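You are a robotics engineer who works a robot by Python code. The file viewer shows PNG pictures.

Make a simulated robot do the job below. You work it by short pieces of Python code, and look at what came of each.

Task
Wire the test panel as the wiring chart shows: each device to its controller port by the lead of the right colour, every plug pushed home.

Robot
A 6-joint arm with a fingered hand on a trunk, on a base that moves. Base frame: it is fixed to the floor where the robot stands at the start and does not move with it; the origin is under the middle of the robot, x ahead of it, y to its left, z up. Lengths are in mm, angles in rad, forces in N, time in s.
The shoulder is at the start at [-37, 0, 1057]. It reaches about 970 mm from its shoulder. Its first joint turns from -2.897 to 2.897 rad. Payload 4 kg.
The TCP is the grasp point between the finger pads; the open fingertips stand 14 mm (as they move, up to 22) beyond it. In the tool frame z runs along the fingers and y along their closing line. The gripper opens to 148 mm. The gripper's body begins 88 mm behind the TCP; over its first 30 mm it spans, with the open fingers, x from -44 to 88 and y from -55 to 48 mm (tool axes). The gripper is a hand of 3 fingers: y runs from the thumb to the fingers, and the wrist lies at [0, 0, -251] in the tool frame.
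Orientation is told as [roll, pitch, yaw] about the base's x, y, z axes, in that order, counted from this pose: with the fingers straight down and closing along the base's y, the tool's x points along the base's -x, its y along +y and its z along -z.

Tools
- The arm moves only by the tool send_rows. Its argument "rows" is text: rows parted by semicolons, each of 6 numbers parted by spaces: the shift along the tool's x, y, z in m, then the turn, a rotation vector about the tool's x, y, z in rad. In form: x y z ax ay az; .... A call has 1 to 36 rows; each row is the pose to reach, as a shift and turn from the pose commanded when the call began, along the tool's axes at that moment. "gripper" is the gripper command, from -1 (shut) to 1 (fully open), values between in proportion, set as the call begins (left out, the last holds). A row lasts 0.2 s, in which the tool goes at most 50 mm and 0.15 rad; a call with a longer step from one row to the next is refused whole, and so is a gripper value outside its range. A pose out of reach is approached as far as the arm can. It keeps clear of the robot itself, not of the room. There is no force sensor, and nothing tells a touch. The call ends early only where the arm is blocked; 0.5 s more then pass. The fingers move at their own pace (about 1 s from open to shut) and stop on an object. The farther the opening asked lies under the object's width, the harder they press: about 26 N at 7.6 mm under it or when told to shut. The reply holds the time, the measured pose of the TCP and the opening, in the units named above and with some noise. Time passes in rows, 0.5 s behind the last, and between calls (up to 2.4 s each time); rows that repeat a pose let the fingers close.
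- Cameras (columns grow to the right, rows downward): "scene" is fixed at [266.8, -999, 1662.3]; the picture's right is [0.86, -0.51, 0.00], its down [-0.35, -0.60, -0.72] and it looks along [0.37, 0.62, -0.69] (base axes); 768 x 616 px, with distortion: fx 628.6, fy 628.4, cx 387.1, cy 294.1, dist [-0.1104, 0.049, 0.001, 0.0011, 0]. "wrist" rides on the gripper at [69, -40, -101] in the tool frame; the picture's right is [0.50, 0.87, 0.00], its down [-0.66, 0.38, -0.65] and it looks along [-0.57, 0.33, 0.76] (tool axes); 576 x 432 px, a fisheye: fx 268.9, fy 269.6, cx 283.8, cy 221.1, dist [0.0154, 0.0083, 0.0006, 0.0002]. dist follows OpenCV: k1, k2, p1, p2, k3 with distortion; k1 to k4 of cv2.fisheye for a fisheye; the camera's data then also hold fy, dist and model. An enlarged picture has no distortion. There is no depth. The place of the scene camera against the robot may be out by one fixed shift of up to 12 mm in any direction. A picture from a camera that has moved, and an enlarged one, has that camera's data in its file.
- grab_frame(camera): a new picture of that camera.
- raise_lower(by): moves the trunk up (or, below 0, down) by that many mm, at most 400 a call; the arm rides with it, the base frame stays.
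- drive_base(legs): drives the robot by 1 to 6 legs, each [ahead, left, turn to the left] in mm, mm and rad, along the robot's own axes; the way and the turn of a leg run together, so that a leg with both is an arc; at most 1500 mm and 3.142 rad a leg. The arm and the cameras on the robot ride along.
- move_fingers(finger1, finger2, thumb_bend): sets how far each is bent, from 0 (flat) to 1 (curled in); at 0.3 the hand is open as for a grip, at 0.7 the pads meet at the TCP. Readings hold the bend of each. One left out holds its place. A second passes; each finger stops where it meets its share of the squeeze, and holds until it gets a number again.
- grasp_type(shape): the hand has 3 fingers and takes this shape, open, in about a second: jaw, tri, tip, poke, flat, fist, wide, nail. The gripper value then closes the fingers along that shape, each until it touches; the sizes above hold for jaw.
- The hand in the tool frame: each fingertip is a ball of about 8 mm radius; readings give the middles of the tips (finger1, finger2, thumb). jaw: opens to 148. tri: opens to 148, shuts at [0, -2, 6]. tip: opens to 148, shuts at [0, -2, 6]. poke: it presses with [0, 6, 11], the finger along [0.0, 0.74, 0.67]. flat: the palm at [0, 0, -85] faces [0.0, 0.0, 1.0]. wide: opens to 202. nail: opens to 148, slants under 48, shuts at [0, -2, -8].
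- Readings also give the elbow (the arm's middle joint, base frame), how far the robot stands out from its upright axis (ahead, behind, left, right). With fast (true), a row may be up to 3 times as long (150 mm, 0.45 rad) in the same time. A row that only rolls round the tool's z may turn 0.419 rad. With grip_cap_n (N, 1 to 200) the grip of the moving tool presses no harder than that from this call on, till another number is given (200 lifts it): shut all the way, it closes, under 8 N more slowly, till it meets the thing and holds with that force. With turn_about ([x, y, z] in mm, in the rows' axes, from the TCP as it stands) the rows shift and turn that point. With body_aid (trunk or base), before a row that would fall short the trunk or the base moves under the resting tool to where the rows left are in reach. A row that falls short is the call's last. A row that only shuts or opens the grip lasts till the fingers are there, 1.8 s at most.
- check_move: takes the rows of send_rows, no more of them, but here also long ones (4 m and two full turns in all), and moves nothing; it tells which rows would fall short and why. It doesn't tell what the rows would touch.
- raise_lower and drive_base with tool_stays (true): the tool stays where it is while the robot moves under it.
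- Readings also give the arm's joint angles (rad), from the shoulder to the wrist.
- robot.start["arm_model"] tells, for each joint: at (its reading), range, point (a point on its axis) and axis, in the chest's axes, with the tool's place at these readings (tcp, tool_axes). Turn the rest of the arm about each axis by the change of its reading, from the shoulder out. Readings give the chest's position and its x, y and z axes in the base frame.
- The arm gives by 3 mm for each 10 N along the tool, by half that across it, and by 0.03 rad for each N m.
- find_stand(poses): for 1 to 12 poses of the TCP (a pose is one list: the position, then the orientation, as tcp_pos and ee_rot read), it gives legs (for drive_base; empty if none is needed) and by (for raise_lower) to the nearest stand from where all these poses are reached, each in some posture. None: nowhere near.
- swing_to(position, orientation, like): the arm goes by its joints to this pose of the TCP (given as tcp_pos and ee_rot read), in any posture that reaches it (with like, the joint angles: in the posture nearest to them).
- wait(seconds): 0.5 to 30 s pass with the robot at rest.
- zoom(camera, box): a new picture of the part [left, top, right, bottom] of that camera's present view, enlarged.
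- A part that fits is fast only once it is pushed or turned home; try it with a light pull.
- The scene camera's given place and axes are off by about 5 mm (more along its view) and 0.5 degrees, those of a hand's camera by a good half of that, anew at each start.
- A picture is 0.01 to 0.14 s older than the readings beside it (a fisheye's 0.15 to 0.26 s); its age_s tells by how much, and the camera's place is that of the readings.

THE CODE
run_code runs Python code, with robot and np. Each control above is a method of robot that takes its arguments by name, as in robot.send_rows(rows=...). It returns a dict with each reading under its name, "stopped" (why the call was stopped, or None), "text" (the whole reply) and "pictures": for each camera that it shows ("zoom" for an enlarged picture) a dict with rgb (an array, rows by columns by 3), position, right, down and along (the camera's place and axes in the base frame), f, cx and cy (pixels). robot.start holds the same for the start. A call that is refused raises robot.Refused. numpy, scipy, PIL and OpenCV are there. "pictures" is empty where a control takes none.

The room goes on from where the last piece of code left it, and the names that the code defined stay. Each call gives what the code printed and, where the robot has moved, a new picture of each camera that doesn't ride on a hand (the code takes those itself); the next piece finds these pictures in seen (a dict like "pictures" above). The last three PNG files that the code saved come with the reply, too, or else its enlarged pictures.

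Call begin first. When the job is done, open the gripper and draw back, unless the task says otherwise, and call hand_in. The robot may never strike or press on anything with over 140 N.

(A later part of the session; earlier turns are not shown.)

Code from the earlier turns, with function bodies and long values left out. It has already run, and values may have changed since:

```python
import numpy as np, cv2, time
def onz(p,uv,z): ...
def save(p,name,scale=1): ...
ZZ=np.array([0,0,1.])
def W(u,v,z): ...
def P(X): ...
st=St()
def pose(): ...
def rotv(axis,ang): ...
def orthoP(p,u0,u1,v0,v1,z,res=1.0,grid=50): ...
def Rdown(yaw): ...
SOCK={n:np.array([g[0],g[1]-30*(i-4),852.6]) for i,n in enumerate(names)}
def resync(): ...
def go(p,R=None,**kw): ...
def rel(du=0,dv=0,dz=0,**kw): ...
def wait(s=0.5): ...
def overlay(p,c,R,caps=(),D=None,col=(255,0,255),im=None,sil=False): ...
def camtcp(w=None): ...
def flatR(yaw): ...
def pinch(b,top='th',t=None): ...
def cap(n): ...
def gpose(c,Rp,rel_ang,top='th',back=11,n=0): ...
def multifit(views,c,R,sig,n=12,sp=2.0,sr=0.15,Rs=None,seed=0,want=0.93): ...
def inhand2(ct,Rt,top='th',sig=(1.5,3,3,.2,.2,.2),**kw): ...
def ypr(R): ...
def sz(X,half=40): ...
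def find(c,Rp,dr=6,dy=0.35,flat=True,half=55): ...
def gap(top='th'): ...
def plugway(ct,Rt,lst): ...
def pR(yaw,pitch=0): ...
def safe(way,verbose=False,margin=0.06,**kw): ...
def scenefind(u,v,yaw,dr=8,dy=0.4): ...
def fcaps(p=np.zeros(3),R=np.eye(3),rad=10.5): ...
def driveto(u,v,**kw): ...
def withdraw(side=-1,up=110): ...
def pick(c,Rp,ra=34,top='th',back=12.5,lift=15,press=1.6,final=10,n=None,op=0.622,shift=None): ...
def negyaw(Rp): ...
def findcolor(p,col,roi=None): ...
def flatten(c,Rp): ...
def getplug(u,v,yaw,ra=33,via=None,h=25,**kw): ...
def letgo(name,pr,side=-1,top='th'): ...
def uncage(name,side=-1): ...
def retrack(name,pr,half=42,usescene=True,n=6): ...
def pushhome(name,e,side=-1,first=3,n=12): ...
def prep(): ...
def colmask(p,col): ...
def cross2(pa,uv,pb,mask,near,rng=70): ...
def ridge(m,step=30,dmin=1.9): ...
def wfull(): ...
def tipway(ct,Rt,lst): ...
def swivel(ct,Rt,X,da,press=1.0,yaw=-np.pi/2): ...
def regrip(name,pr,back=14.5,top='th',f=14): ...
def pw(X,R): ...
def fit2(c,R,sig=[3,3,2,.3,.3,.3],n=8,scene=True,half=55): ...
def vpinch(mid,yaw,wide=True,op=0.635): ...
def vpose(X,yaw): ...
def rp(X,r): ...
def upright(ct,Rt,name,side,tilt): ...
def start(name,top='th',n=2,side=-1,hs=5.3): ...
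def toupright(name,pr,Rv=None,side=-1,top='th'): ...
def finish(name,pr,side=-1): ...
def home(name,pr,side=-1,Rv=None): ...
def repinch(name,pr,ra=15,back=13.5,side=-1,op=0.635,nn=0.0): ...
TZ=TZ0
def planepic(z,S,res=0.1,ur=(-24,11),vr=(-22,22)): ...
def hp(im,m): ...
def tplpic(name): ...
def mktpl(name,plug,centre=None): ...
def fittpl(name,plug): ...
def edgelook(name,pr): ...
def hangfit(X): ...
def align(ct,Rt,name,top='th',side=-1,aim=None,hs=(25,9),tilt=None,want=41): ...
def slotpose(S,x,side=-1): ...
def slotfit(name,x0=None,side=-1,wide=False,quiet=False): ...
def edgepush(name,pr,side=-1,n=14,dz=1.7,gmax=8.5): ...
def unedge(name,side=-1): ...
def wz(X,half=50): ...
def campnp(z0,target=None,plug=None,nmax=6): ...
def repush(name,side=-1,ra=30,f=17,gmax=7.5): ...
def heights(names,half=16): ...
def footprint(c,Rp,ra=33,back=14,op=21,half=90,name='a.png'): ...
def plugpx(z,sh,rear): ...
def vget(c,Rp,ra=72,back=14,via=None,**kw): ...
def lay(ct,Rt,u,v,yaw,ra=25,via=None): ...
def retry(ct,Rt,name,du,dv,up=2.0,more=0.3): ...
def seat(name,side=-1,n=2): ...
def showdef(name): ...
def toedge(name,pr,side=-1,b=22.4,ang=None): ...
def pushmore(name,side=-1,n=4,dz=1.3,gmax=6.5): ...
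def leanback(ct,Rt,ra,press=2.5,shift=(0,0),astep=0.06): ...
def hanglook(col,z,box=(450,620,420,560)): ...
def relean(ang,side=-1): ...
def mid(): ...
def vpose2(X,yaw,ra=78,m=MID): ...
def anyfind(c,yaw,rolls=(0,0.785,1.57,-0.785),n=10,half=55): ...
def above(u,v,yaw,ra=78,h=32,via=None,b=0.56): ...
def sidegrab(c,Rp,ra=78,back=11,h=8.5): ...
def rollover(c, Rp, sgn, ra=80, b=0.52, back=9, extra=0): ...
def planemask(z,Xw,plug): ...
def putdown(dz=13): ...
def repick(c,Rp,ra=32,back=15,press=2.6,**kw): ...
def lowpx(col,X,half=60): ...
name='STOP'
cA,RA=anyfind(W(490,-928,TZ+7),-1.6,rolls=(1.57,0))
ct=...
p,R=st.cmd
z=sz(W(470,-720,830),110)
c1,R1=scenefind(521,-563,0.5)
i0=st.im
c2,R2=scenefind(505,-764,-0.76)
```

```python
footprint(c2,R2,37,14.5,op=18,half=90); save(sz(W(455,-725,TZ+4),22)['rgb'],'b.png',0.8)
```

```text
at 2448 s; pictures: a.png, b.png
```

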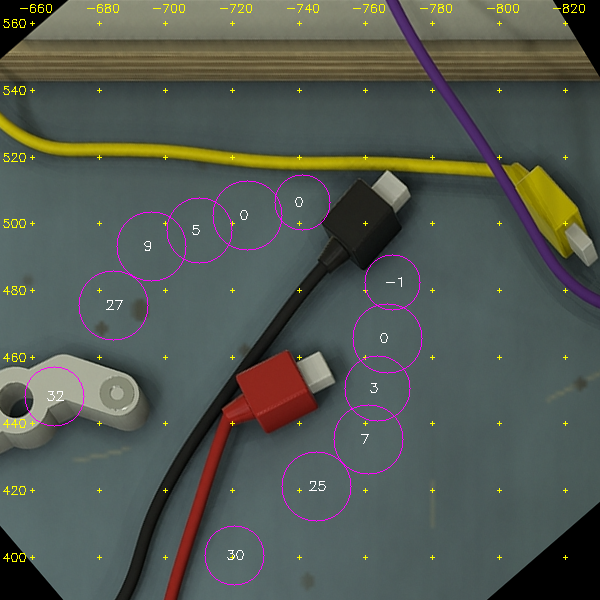

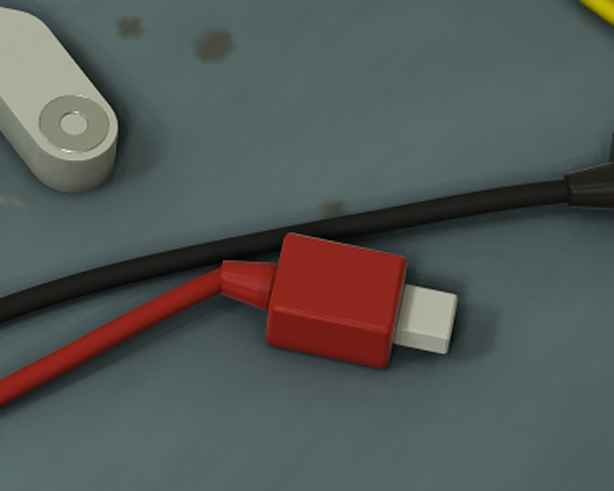

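```python
driveto(40,-720)
c_=P(c2); ct,Rt=getplug(c_[0],c_[1],-0.74,ra=36,back=14.5,press=2.6,op=0.63,via=[(W(480,-720,1000),Rdown(0.6))]); print(st.r['fingertips'],st.r['joint angles'])
```

```text
base [  45.44 -720.48    0.01] tcp [ 498. -600. 1100.] [515.0, 307.0, 356.0, 260.0]
plug [ 509.9 -771.2  826.7] [-0.163  0.017 -0.132] {'n': 16, 'good': 1.0} low -0.9 e [-0.5 -0.8  1.5]
plug [ 509.9 -766.6  826.2] [-0.104  0.22  -0.077] {'n': 82, 'good': 0.61} low 0.1 e [-0.2  0.   0.3]
ez [8.7 9.  7.5] at table 8.3 6 27.7; 26.4
sh [-2.25 -6.08 10.23] ang 35.1 ax_x -0.131 n_x -0.113 {'n': 142, 'good': 0.45} tips in plug frame [[-13.9, -12.9, -9.5], [-9.4, 12.9, -5.7]]
[[13.3, 7.3, 5.0], [-13.1, 6.1, 5.4], [-0.6, 28.2, -39.2]] [-0.014, 0.419, 0.0, 2.503, -2.854, 0.901, -0.03]
at 2470 s; pictures: scene, b.png
```

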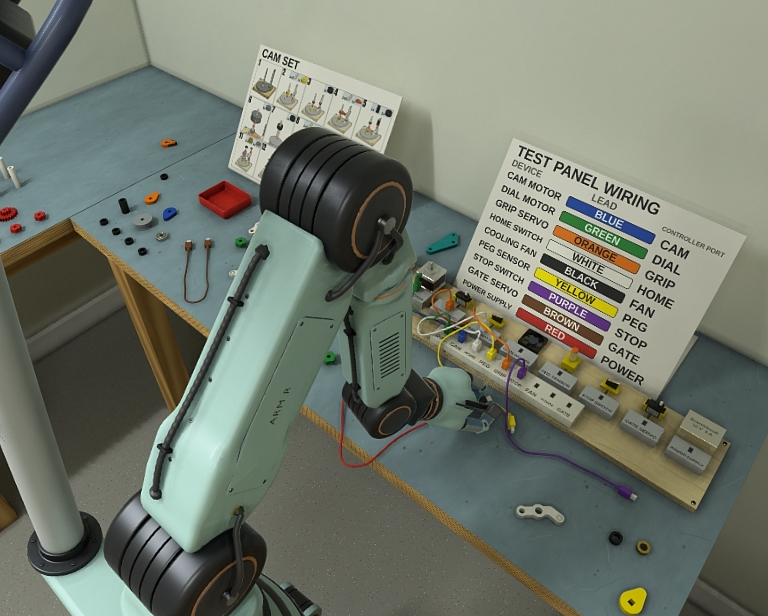

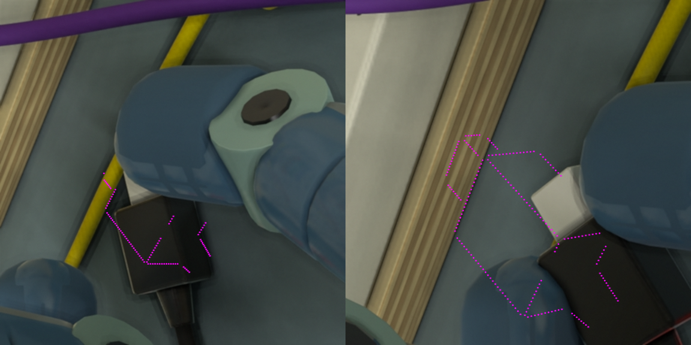

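```python
print(P(pose()[0]).round(1),P(st.cmd[0]).round(1),gap())
save(sz(W(480,-750,TZ+15),50)['rgb'],'a.png'); save(wfull()['rgb'],'b.png',1.5)
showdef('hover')
```

```text
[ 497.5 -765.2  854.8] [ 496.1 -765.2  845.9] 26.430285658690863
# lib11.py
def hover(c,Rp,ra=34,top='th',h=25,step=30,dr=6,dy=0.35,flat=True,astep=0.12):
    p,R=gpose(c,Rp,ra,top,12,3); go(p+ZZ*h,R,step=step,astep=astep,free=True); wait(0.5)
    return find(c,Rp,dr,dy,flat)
at 2470 s; pictures: a.png, b.png
```

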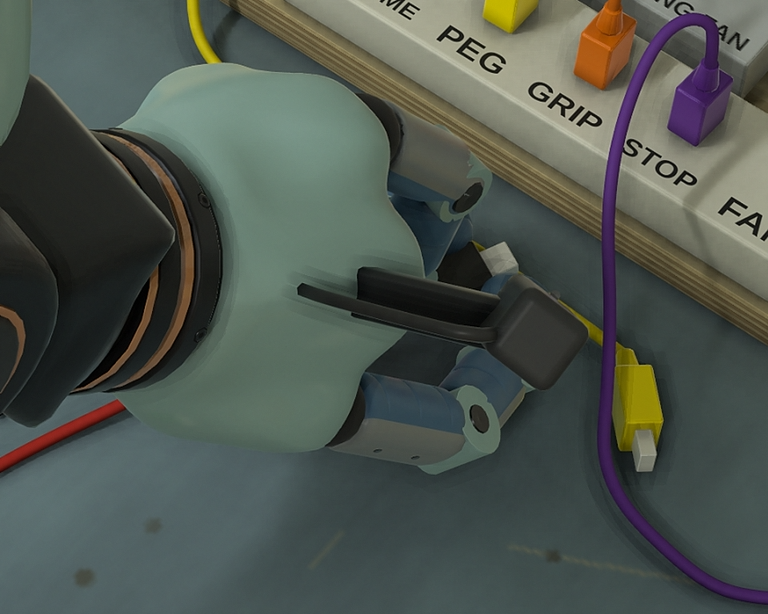

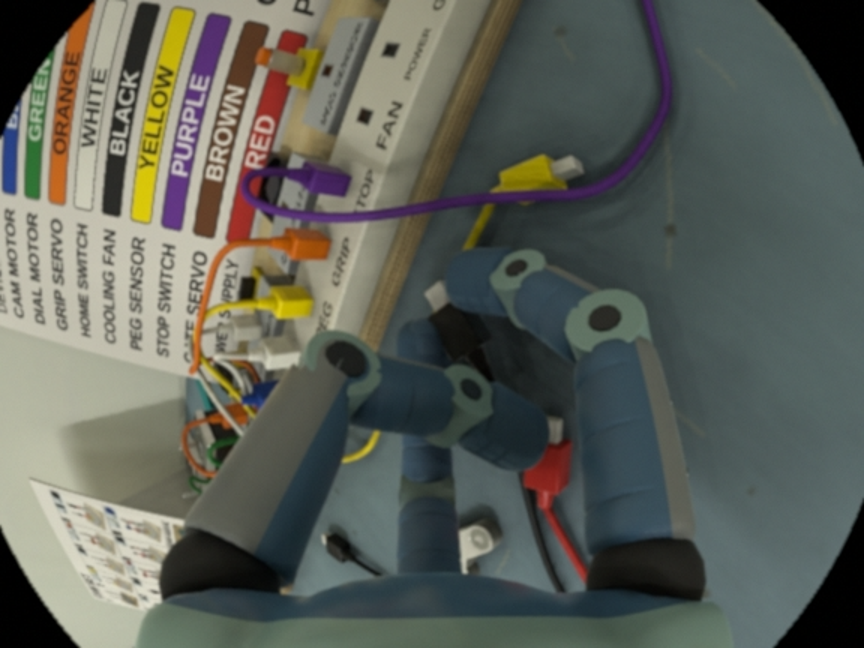

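```python
rel(0,0,-12,step=4); cap(10); pinch(0.64); pinch(0.56); rel(0,0,45,step=10); wait(0.5)
p,R=st.cmd; go(p+W(0,5,10),rotv(ZZ,-0.65)@R,step=15,astep=0.05); wait(0.5); resync(); print(st.r['joint angles'])
src='''
def getplug2(u,v,yaw,ra=32,back=14.5,press=2.6,via=None,dyaw=0.25,**kw):
    cap(20); pinch(0.56); c=W(u,v,TZ+5); Rp=flatR(yaw); p,R=gpose(c,Rp,ra,'th',12,3)
    safe((via or [])+[(p+ZZ*60,R)],free=True,astep=0.08); safe([(p+ZZ*27,R)],step=20); wait(0.5)
    c2,R2=find(c,Rp,dr=6,dy=0.25); i0=st.im; y=ypr(R2)
    if st.info['good']<0.72 or st.info['n']<70 or abs((y[0]-yaw+np.pi)%(2*np.pi)-np.pi)>dyaw or abs(y[1])>0.2 or abs(y[2])>0.3: save(i0,'a.png'); st.found=(c2,R2); raise RuntimeError('check the plug')
    ct,Rt=pick(*flatten(c2,R2),ra,back=back,press=press,**kw); print(st.r['fingertips']); save(np.hstack([i0,st.im]),'a.png',0.7); return ct,Rt
'''
open('lib26.py','a').write(src); exec(src)
z=wz(W(503,-762,TZ+5),70); save(z['rgb'],'b.png',0.8); save(orthoP(z,460,550,-810,-710,TZ+8,0.15,10),'c.png')
```

```text
[-0.311, 0.384, 0.0, 2.239, -1.679, 0.916, -0.445]
at 2479 s; pictures: scene, b.png, c.png
```

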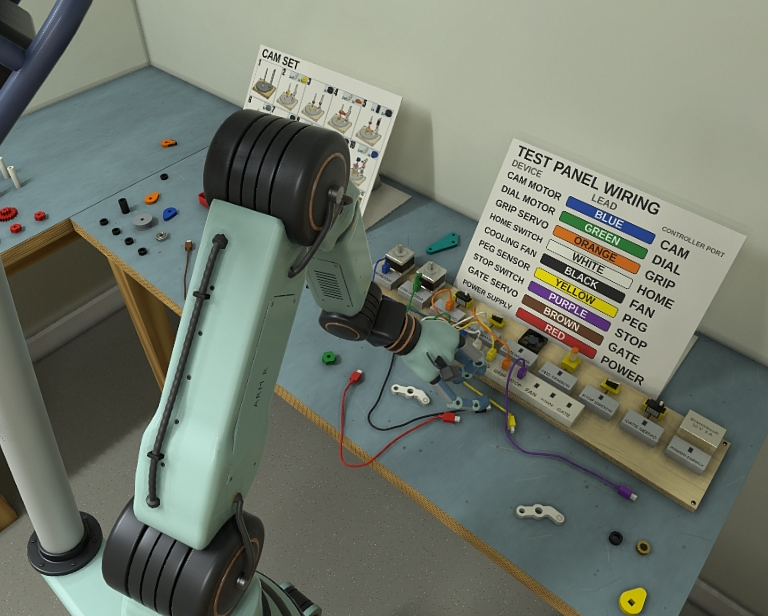

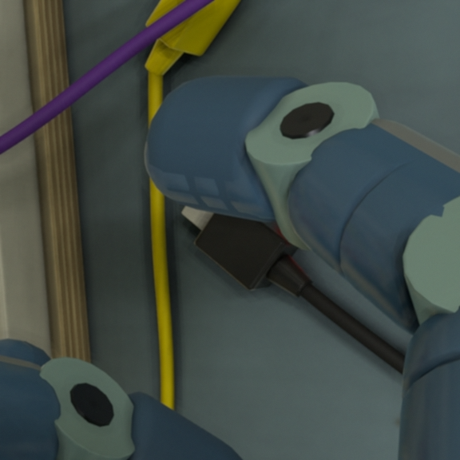

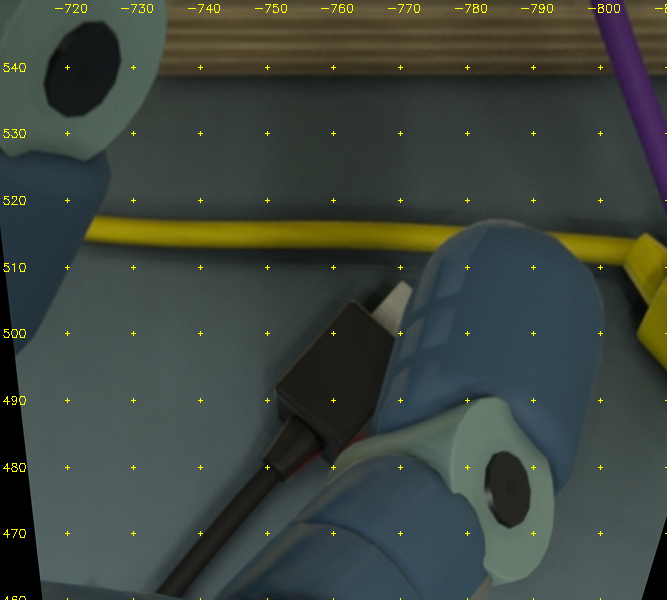

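```python
ct,Rt=getplug2(502,-765,-0.72,ra=36,op=0.63)
```

```text
plug [ 501.  -768.6  826.5] [-0.752 -0.035  0.004] {'n': 141, 'good': 0.94} low -0.4 e [-0.1 -1.3  1.1]
ez [0.9 1.3 0.4] at table 2.8 6 28.2; 12.0
Traceback (most recent call last):
  File "code342", line 1, in <module>
    ct,Rt=getplug2(502,-765,-0.72,ra=36,op=0.63)
          ~~~~~~~~^^^^^^^^^^^^^^^^^^^^^^^^^^^^^^
RuntimeError: lost
at 2494 s; pictures: scene, a.png
```

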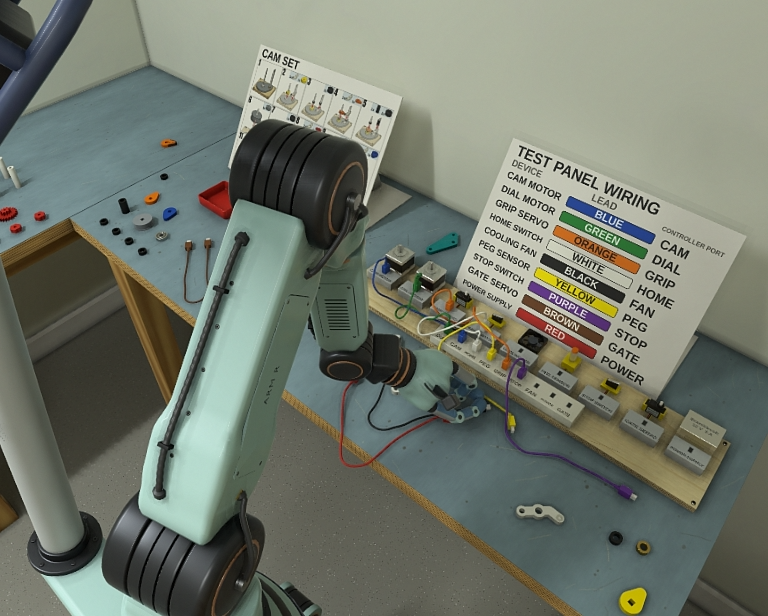

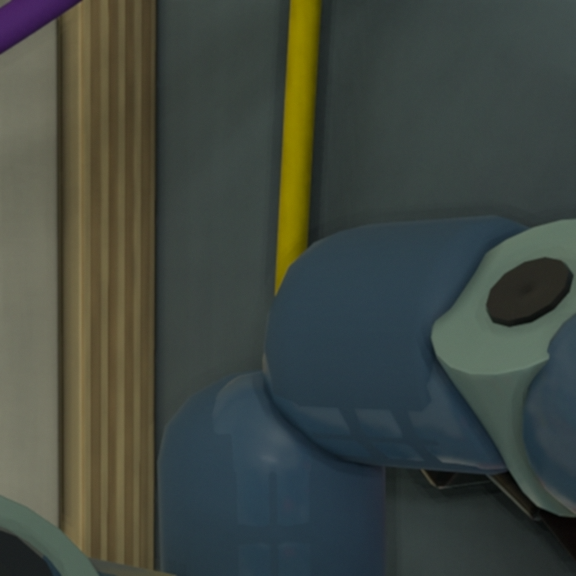

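```python
cap(20); pinch(0.56); rel(0,0,12,step=8); wait(0.5)
cA,RA=find(W(501,-768,TZ+5),flatR(-0.75),dr=8,dy=0.3); save(st.im,'a.png',0.7); save(wfull()['rgb'],'b.png',1.5); print(st.r['fingertips'])
```

```text
plug [ 498.2 -767.7  826.6] [-0.772 -0.039 -0.018] {'n': 149, 'good': 0.85} low -2.2 e [ 0.5  0.  -0.9]
[[28.7, 17.3, 6.0], [-28.6, 17.0, 6.7], [-0.5, 28.8, -38.0]]
at 2498 s; pictures: scene, a.png, b.png
```

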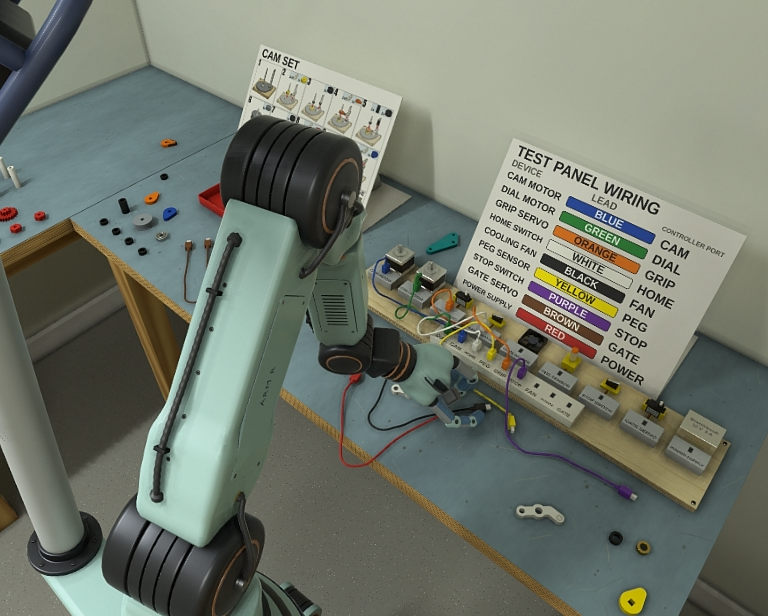

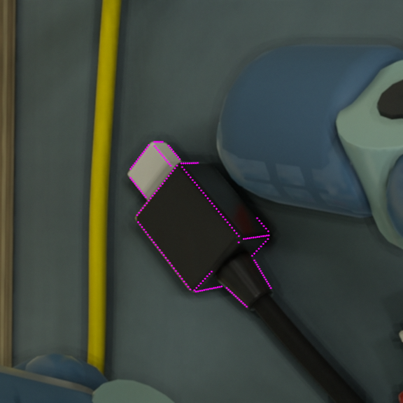

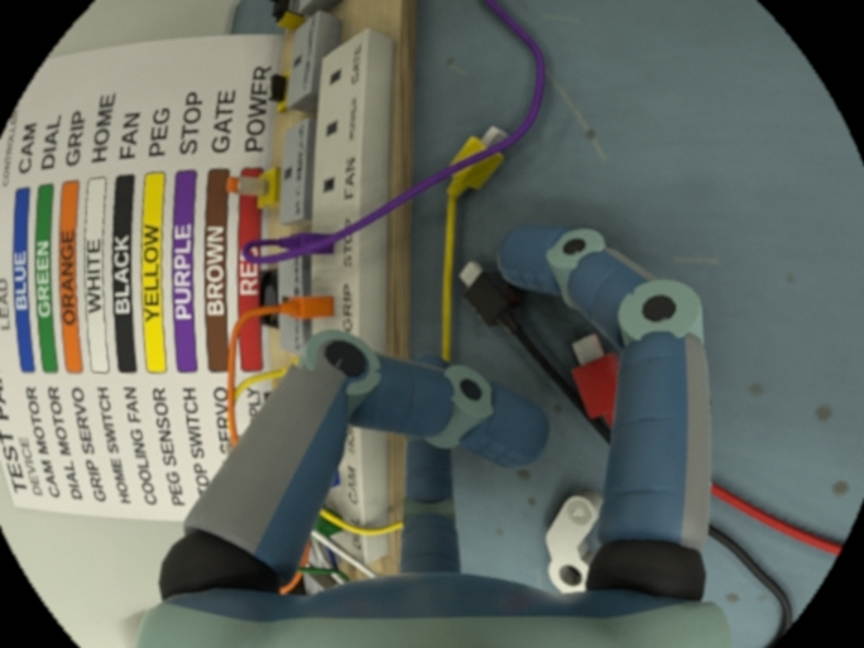

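```python
zs=sz(cA,16); zw=wz(cA-6*RA[:,0],55); p,Rm=camtcp(zw); caps=fcaps(p,Rm,10.5)
c0=cA.copy(); c0[2]=TZ+5.3
c2,R2,info=multifit([(zw,caps),(zs,caps)],c0,flatR(-0.76),[3,3,0.5,.05,.05,.15],n=8,sp=1.5,sr=0.05); print(P(c2).round(1),ypr(R2),info)
save(np.hstack([overlay(zw,c2,R2,caps),cv2.resize(overlay(zs,c2,R2,caps),(718,576))]),'a.png')
```

```text
[ 502.4 -767.5  824.1] [-0.77  -0.036  0.023] {'n': 305, 'good': 0.76}
at 2498 s; pictures: a.png
```

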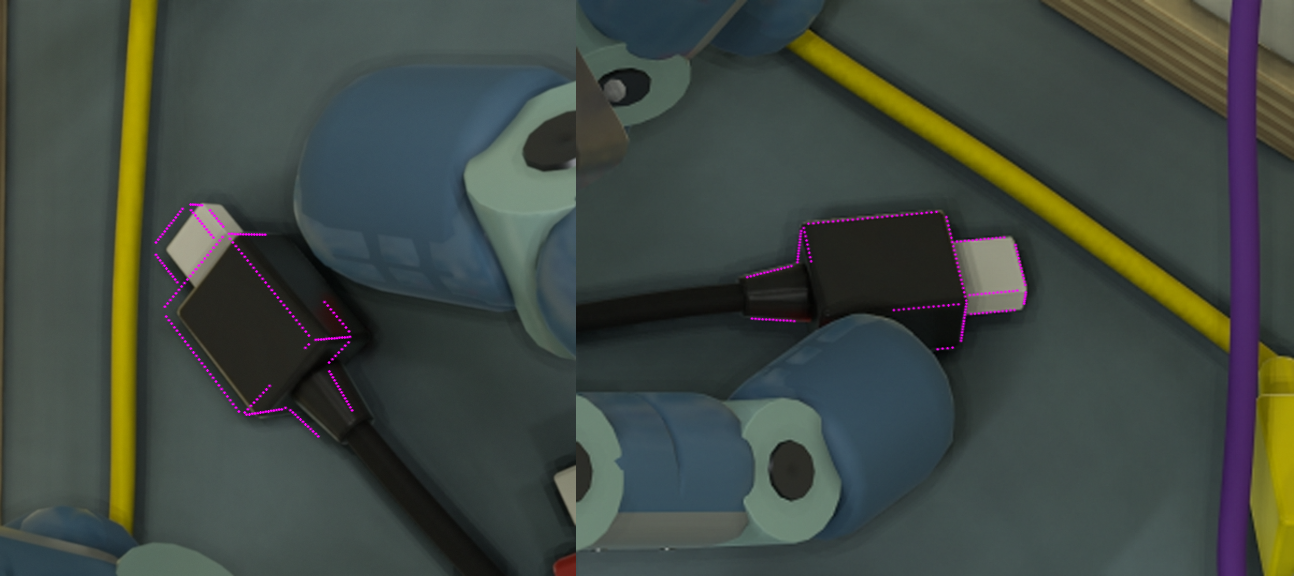

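```python
cB=(cA+c2)/2; cB[2]=TZ+5.3
ct,Rt=pick(cB,flatR(-0.77),40,back=13.5,press=2.6,op=0.63); print(st.r['fingertips']); save(st.im,'a.png',0.8)
```

```text
ez [0.9 0.5 0.9] at table 3.1 6 28.0; 27.8
sh [ 2.3  -0.63 17.43] ang 43.7 ax_x 0.008 n_x 0.125 {'n': 127, 'good': 0.89} tips in plug frame [[-14.3, -14.8, 2.9], [-14.9, 13.0, 3.6]]
[[17.2, 8.6, 6.3], [-10.3, 5.8, 3.1], [0.2, 27.3, -38.0]]
at 2509 s; pictures: scene, a.png
```

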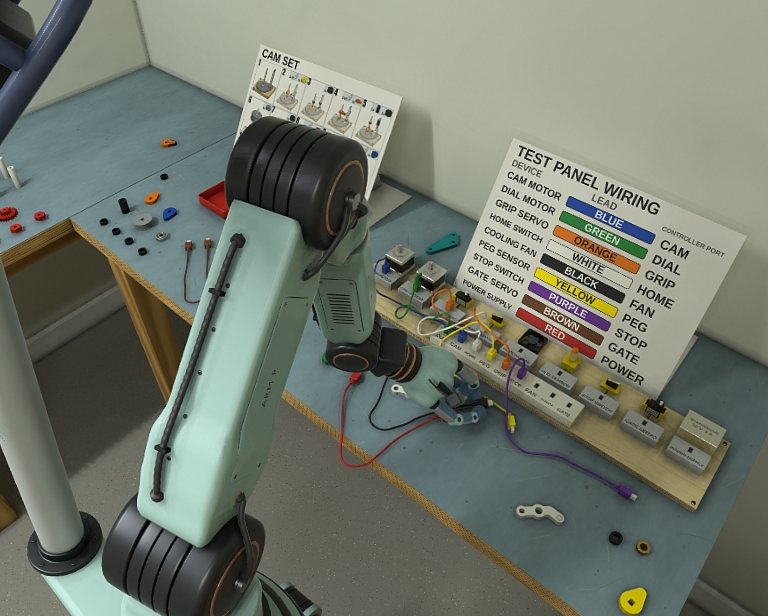

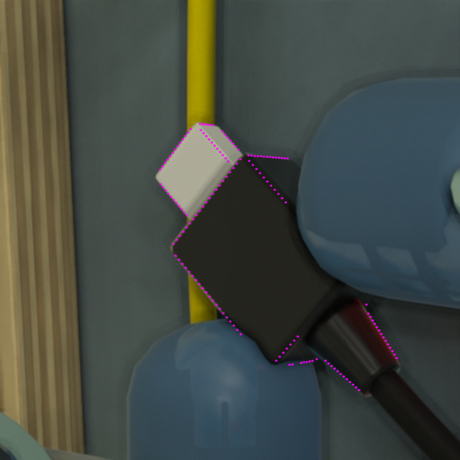

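```python
safe(plugway(ct,Rt,[(W(495,-770,TZ+50),pR(-0.8,0)),(W(450,-805,TZ+50),pR(-1.05,0)),(W(415,-835,TZ+40),pR(-1.3,0)),(W(415,-838,TZ+19),pR(-1.3,0))]),step=9,astep=0.05); wait(0.5); print(gap())
putdown(); 
cA,RA=find(W(415,-838,TZ+5),flatR(-1.3),dr=8,dy=0.35); save(st.im,'b.png',0.7); c_=P(cA)
```

```text
27.826785656988843
plug [ 415.7 -836.2  826.2] [-1.417 -0.013 -0.022] {'n': 180, 'good': 0.88} low 1.0 e [ 0.2 -0.7  0.6]
at 2519 s; pictures: scene, b.png
```

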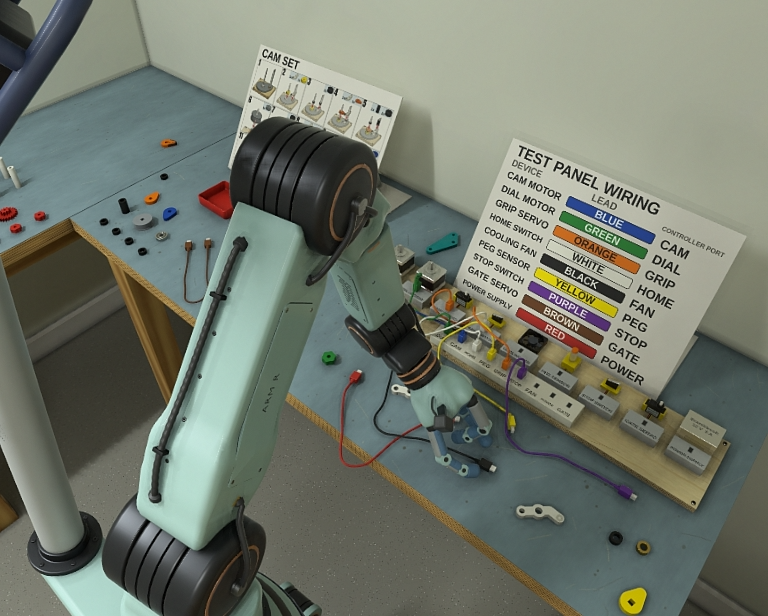

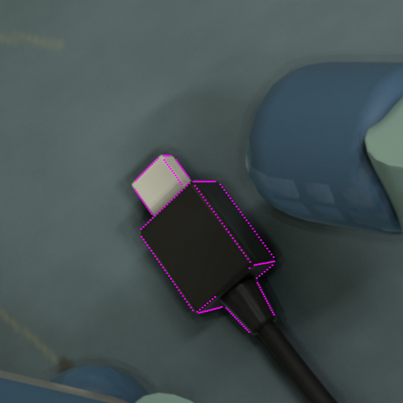

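```python
ct,Rt=getplug2(c_[0],c_[1],-1.417,ra=32,back=14.5)
```

```text
plug [ 414.  -837.2  826.7] [-1.416 -0.039 -0.024] {'n': 152, 'good': 0.9} low -0.2 e [-0.9 -1.4  0.9]
ez [-0.4  0.4  1.1] at table 1.2 6 29.0; 8 26.1; 25.5
sh [-0.45 -0.33 17.47] ang 35.1 ax_x -0.003 n_x -0.021 {'n': 104, 'good': 0.85} tips in plug frame [[-13.4, -12.9, 2.0], [-13.4, 12.5, 2.8]]
[[12.5, 5.5, 5.2], [-13.0, 5.3, 5.0], [0.1, 27.9, -40.3]]
at 2536 s; pictures: scene, a.png
```

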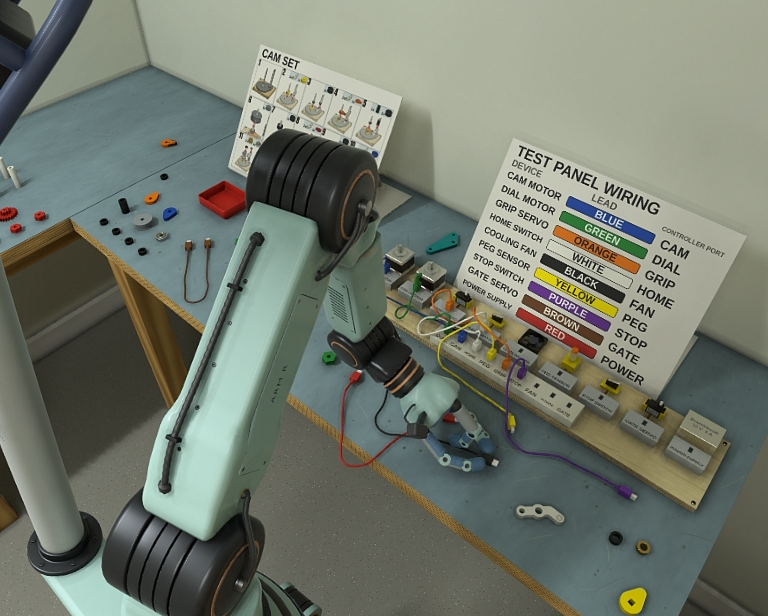

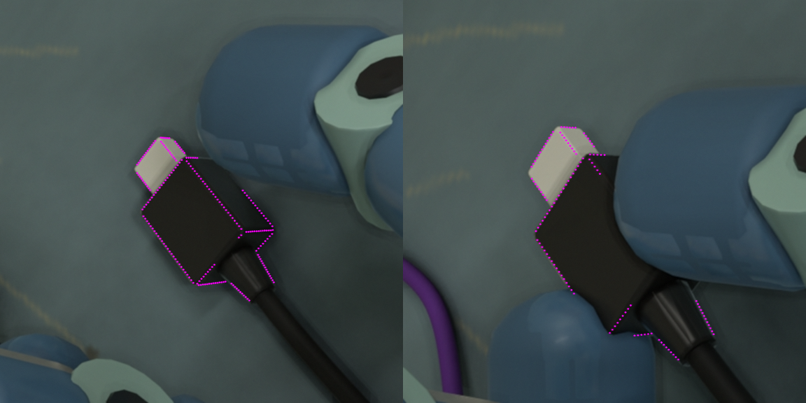

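```python
safe(plugway(ct,Rt,[(W(408,-815,900),pR(-1.4,0)),(W(400,-745,975),pR(-1.4,0)),(W(395,-705,1030),pR(-1.4,0)),(W(440,-670,1110),pR(-1.4,-0.05))]),step=10,astep=0.04); wait(0.5); print(gap())
save(sz(W(440,-640,850),80)['rgb'],'a.png')
safe(plugway(ct,Rt,[(W(500,-638,1185),pR(-1.35,-0.1)),(W(502,-636,1255),pR(-1.3,-0.1))]),step=10,astep=0.04); wait(1.5); print(gap())
```

```text
25.501568579207042
25.501568579207042
at 2550 s; pictures: scene, a.png
```

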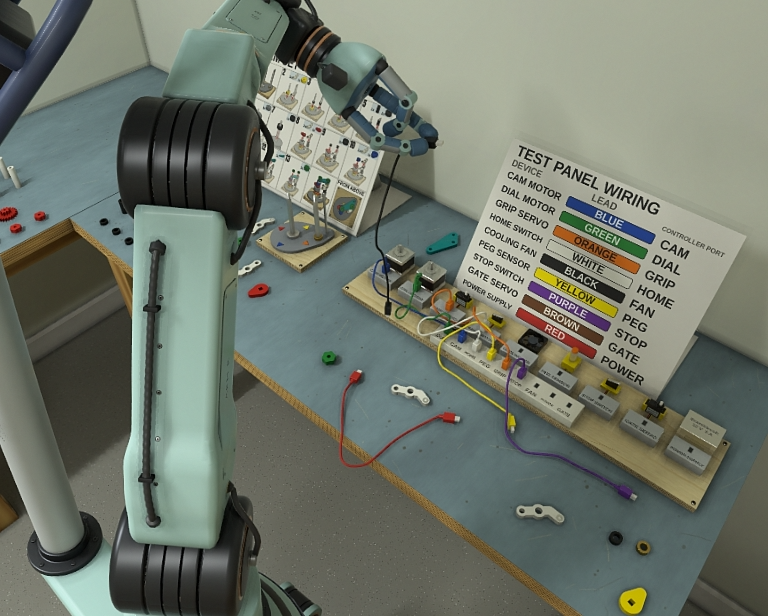

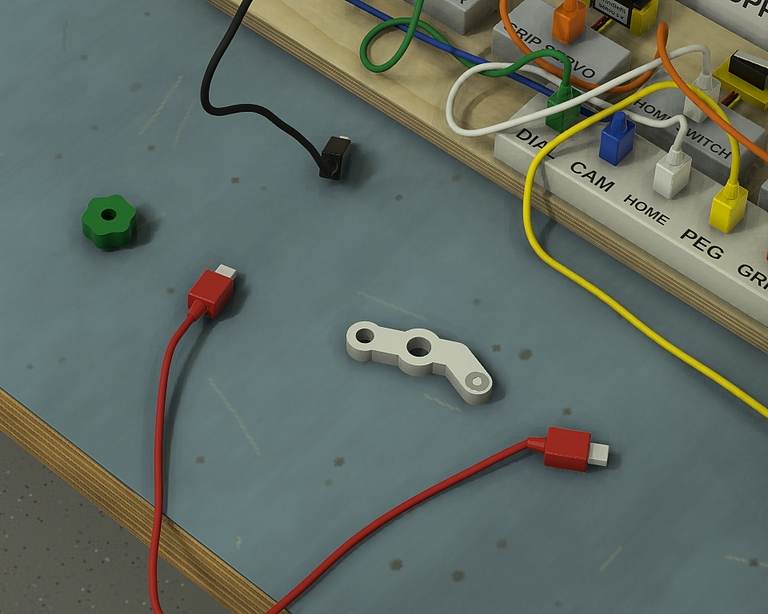

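```python
safe(plugway(ct,Rt,[(W(460,-780,1255),pR(-1.35,-0.1)),(W(420,-945,1245),pR(-1.45,-0.1))]),step=12,astep=0.04); wait(3); print(gap())
ct,Rt=inhand2(ct,Rt); z=sz(W(420,-885,890),40); save(z['rgb'],'a.png')
```

```text
25.501568579207042
sh [-0.6  -2.13 16.92] ang 42.7 ax_x -0.001 n_x -0.02 {'n': 109, 'good': 0.98} tips in plug frame [[-13.8, -13.1, 2.1], [-13.8, 12.4, 2.9]]
at 2560 s; pictures: scene, a.png
```

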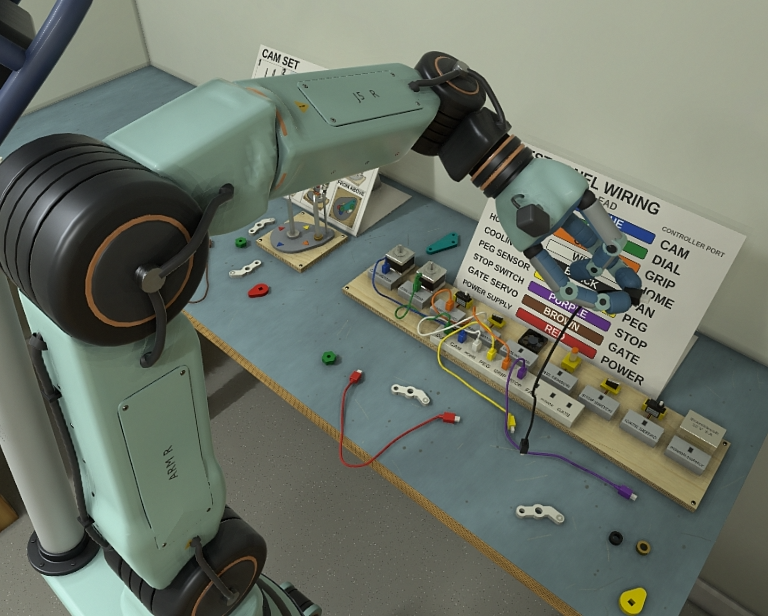

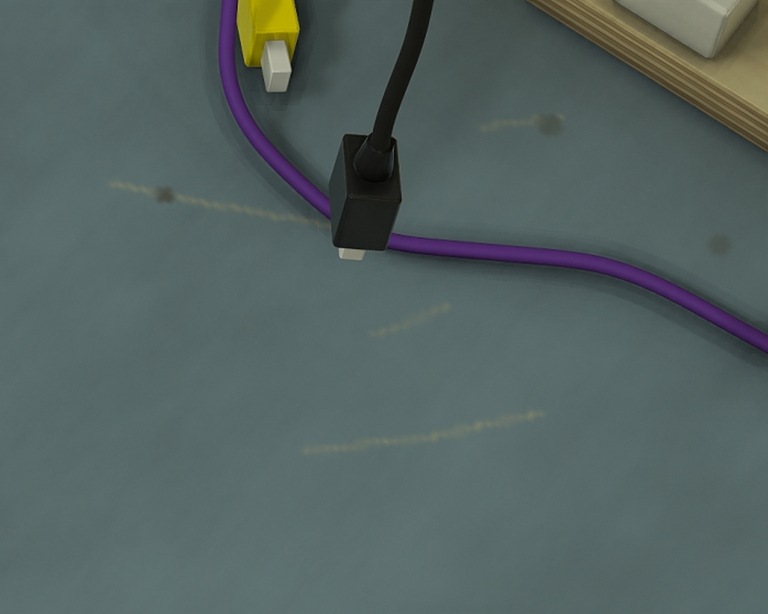

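```python
X=onz(z,(365,200),900); best=None
for y in (1.3,1.8,2.3):
    c2,R2,info=multifit([(z,[])],X-9*ZZ,pR(y,np.pi/2),[25,25,40,.25,.25,.3],n=4,sp=1.5,sr=0.12)
    if best is None or info['good']>best[0]: best=(info['good'],c2,R2)
print(best[0],P(best[1]).round(0),P(best[2][:,2]).round(2),P(st.cmd[0]+st.cmd[1]@ct).round(0)); save(overlay(z,best[1],best[2]),'a.png',0.6)
```

```text
0.98 [ 421. -875.  908.] [-0.59  0.81  0.02] [ 420. -945. 1247.]
at 2560 s; pictures: a.png
```

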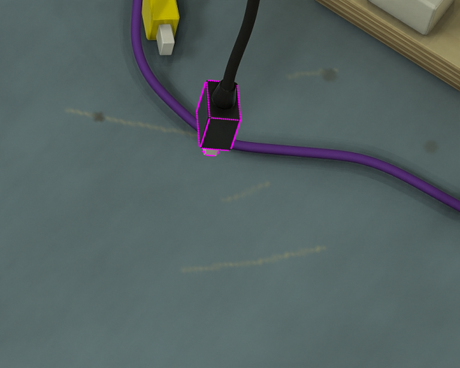

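```python
Rq=pR(-1.45,-0.08)
safe(plugway(ct,Rt,[(W(448,-972,1200),Rq)]),step=7,astep=0.04); wait(3)
safe(plugway(ct,Rt,[(W(448,-972,1165),Rq),(W(428,-945,1160),Rq),(W(408,-918,1148),Rq),(W(390,-893,1128),Rq),(W(376,-868,1095),Rq),(W(380,-850,1055),Rq)]),step=6); wait(0.5); print(gap())
save(sz(W(420,-850,840),50)['rgb'],'a.png')
```

```text
25.501568579207042
at 2575 s; pictures: scene, a.png
```

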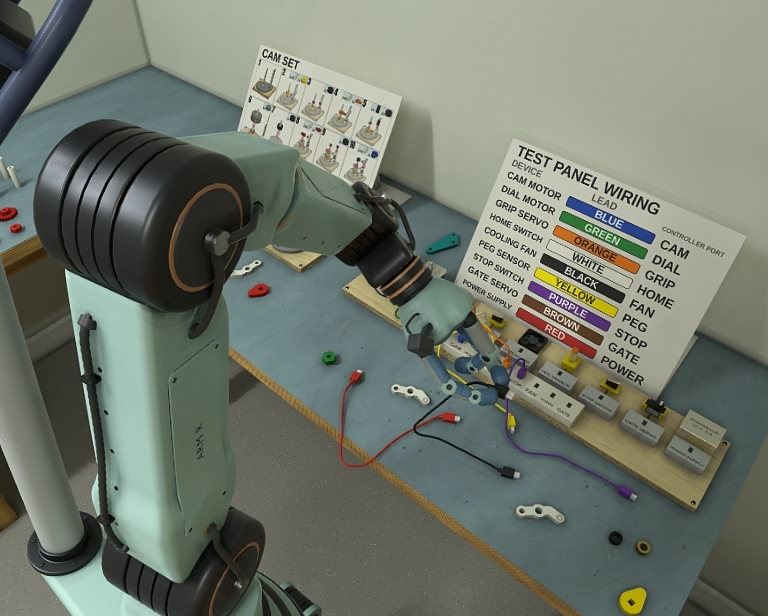

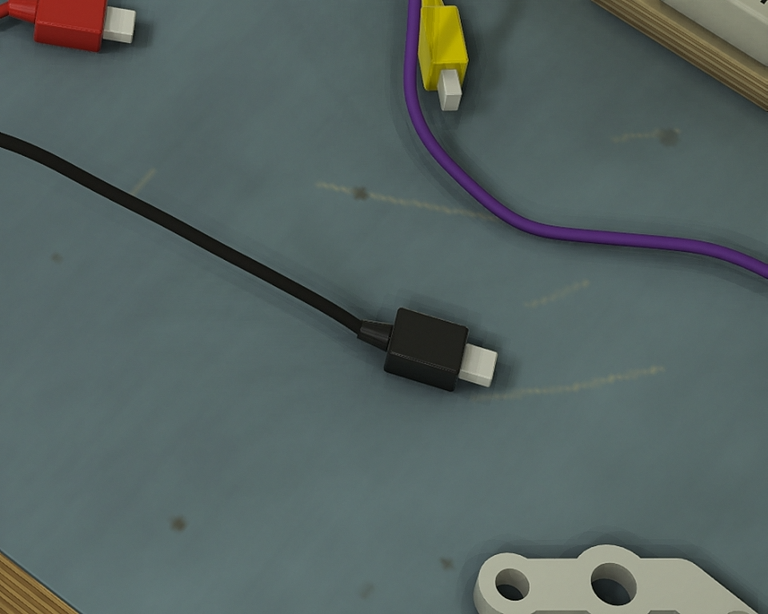

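```python
name='FAN'; S=W(*SOCK[name])
safe(plugway(ct,Rt,[(W(450,-845,1005),pR(-1.3,0.45)),(W(520,-835,965),pR(-1.15,1.0)),(W(562,-823,928),pR(-1.3,1.4))]),step=11,astep=0.06); wait(0.5); print(gap())
ct,Rt=inhand2(ct,Rt); i0=st.im
save(sz(W(500,-820,870),100)['rgb'],'a.png'); save(wfull()['rgb'],'b.png',1.5)
```

```text
25.501568579207042
sh [-0.22 -2.83 16.29] ang 46.1 ax_x 0.013 n_x -0.043 {'n': 115, 'good': 0.96} tips in plug frame [[-13.5, -13.0, 1.6], [-13.9, 12.5, 3.0]]
at 2582 s; pictures: scene, a.png, b.png
```

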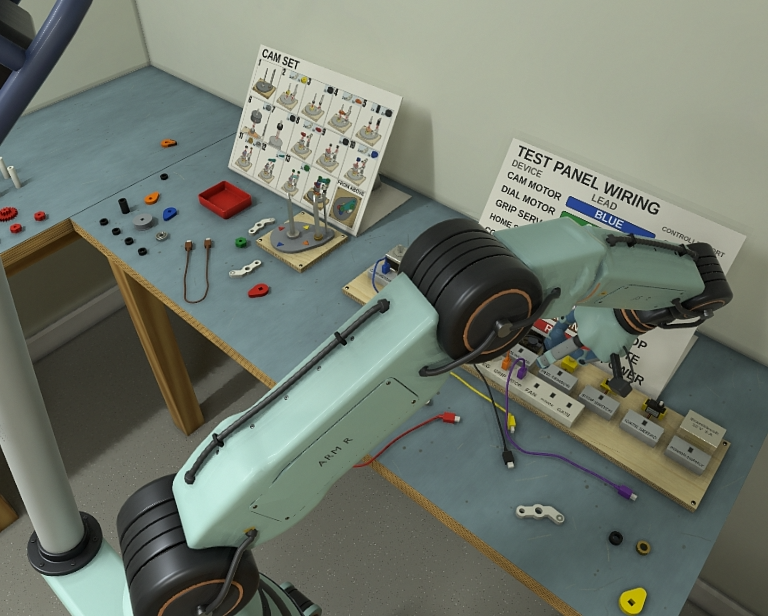

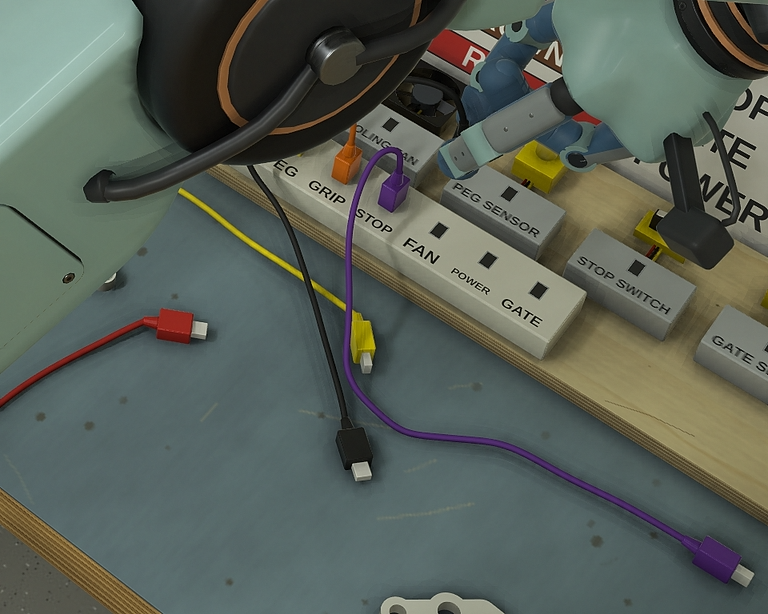

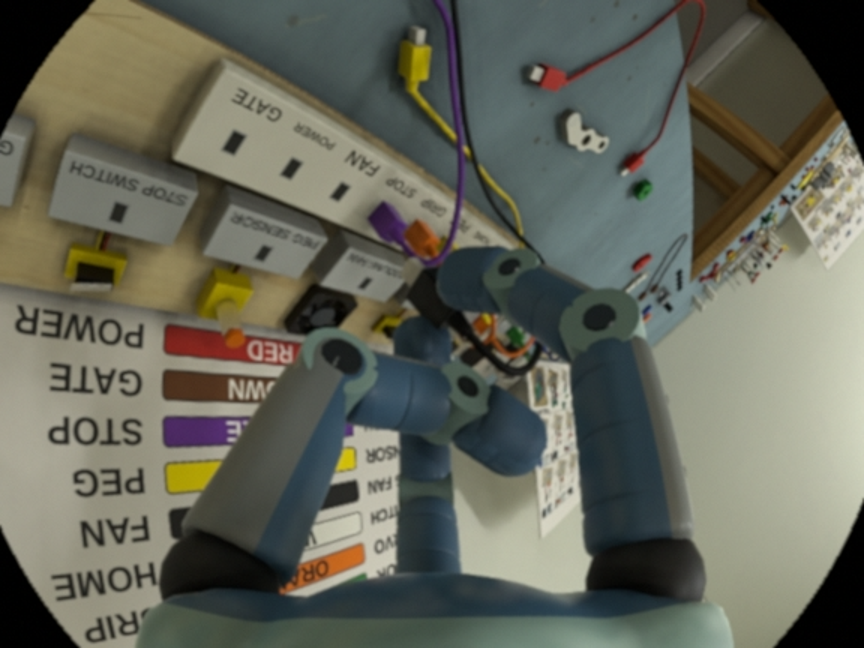

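```python
ct,Rt=align(ct,Rt,name,aim=(-0.55,-0.15))
```

```text
sh [-0.27 -2.88 16.33] ang 46.6 ax_x 0.014 n_x -0.031 {'n': 115, 'good': 0.99} tips in plug frame [[-13.6, -13.0, 1.9], [-13.9, 12.4, 3.0]]
avgfit [-0.29 -2.89 16.36] sd [0.04 0.02 0.08] {'n': 115, 'good': 0.99} tips in plug frame [[-13.6, -13.0, 1.9], [-13.9, 12.5, 3.0]]
avgfit [-0.09 -2.92 16.01] sd [0.03 0.02 0.07] {'n': 115, 'good': 0.95} tips in plug frame [[-13.5, -12.7, 1.6], [-13.6, 12.7, 2.7]]
tip [-0.5   1.18 11.4 ] diff [-0.34  1.4   2.16] lean [ 0.009 -0.093] tw 0.0 moved [0.14 0.08 0.02] 0.87 pnp 3 0.02 (True, 0.95)
tip [-0.19  0.2   3.38] diff [0.02 1.75 1.54] lean [ 0.002 -0.098] tw 0.004 moved [0.29 0.14 0.2 ] 0.83 pnp 3 0.02 (True, 0.95)
tip [-0.85 -0.49  2.43] diff [-0.36  1.34  1.48] lean [ 0.002 -0.098] tw 0.001 moved [0.27 0.13 0.22] 0.84 pnp 3 0.03 (True, 0.91)
tip [-0.76 -0.39  1.34] diff [-0.51  1.17  1.34] lean [ 0.001 -0.097] tw 0.001 moved [0.29 0.13 0.24] 0.88 pnp 3 0.03 (True, 0.89)
tip [-0.38  0.08  0.52] diff [-0.27  1.47  2.06] lean [ 0.003 -0.098] tw 0.003 moved [0.2  0.22 0.26] 0.93 pnp 3 0.03 (True, 0.94)
tip [-0.22 -0.02 -0.51] diff [-0.11  1.37  2.32] lean [ 0.002 -0.097] tw -0.0 moved [0.22 0.2  0.17] 0.95 pnp 3 0.03 (True, 0.9)
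tilt 0.09
at 2591 s; pictures: scene, a.png
```

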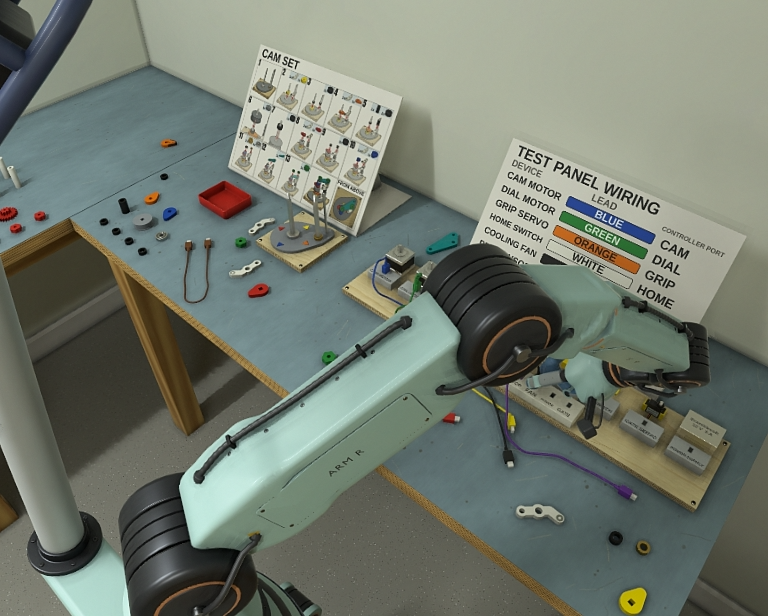

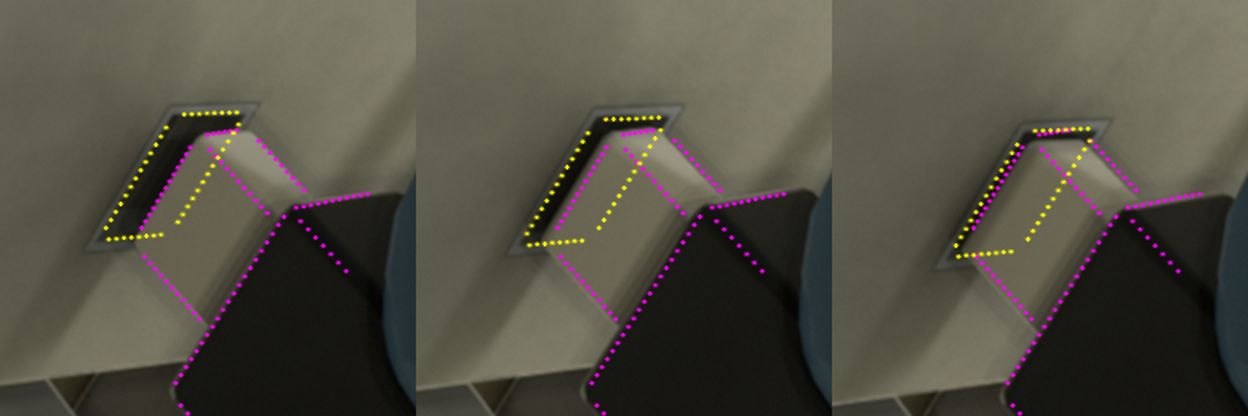

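```python
rel(-0.2,-0.3,-0.8); wait(0.5); rel(-0.2,-1.7,-0.2,step=1.6); wait(0.5)
pr=seat(name,n=3)
```

```text
FAN h 6.5 lean [ 0.01 -0.05] tw -0.04 off [-0.1 -0. ] sc 0.7 pin [-13.4  -0.5   2.9] gap 25.5 give [-0.4  1.6  2.3] pnp 3
FAN h 5.5 lean [-0.04 -0.07] tw 0.03 off [0.1 0.2] sc 0.72 pin [-14.   -2.4   5.7] gap 25.4 give [-0.5  1.9  2.7] pnp 3
FAN h 5.4 lean [-0.03  0.02] tw 0.01 off [0.1 0.1] sc 0.76 pin [-13.7  -2.2   5.6] gap 25.4 give [0.  1.1 2.8] pnp 3
FAN h 5.2 lean [0.   0.02] tw 0.02 off [0.1 0.1] sc 0.75 pin [-13.2  -2.1   5.1] gap 25.6 give [-0.2  1.   3.2] pnp 3
at 2598 s; pictures: scene, a.png
```

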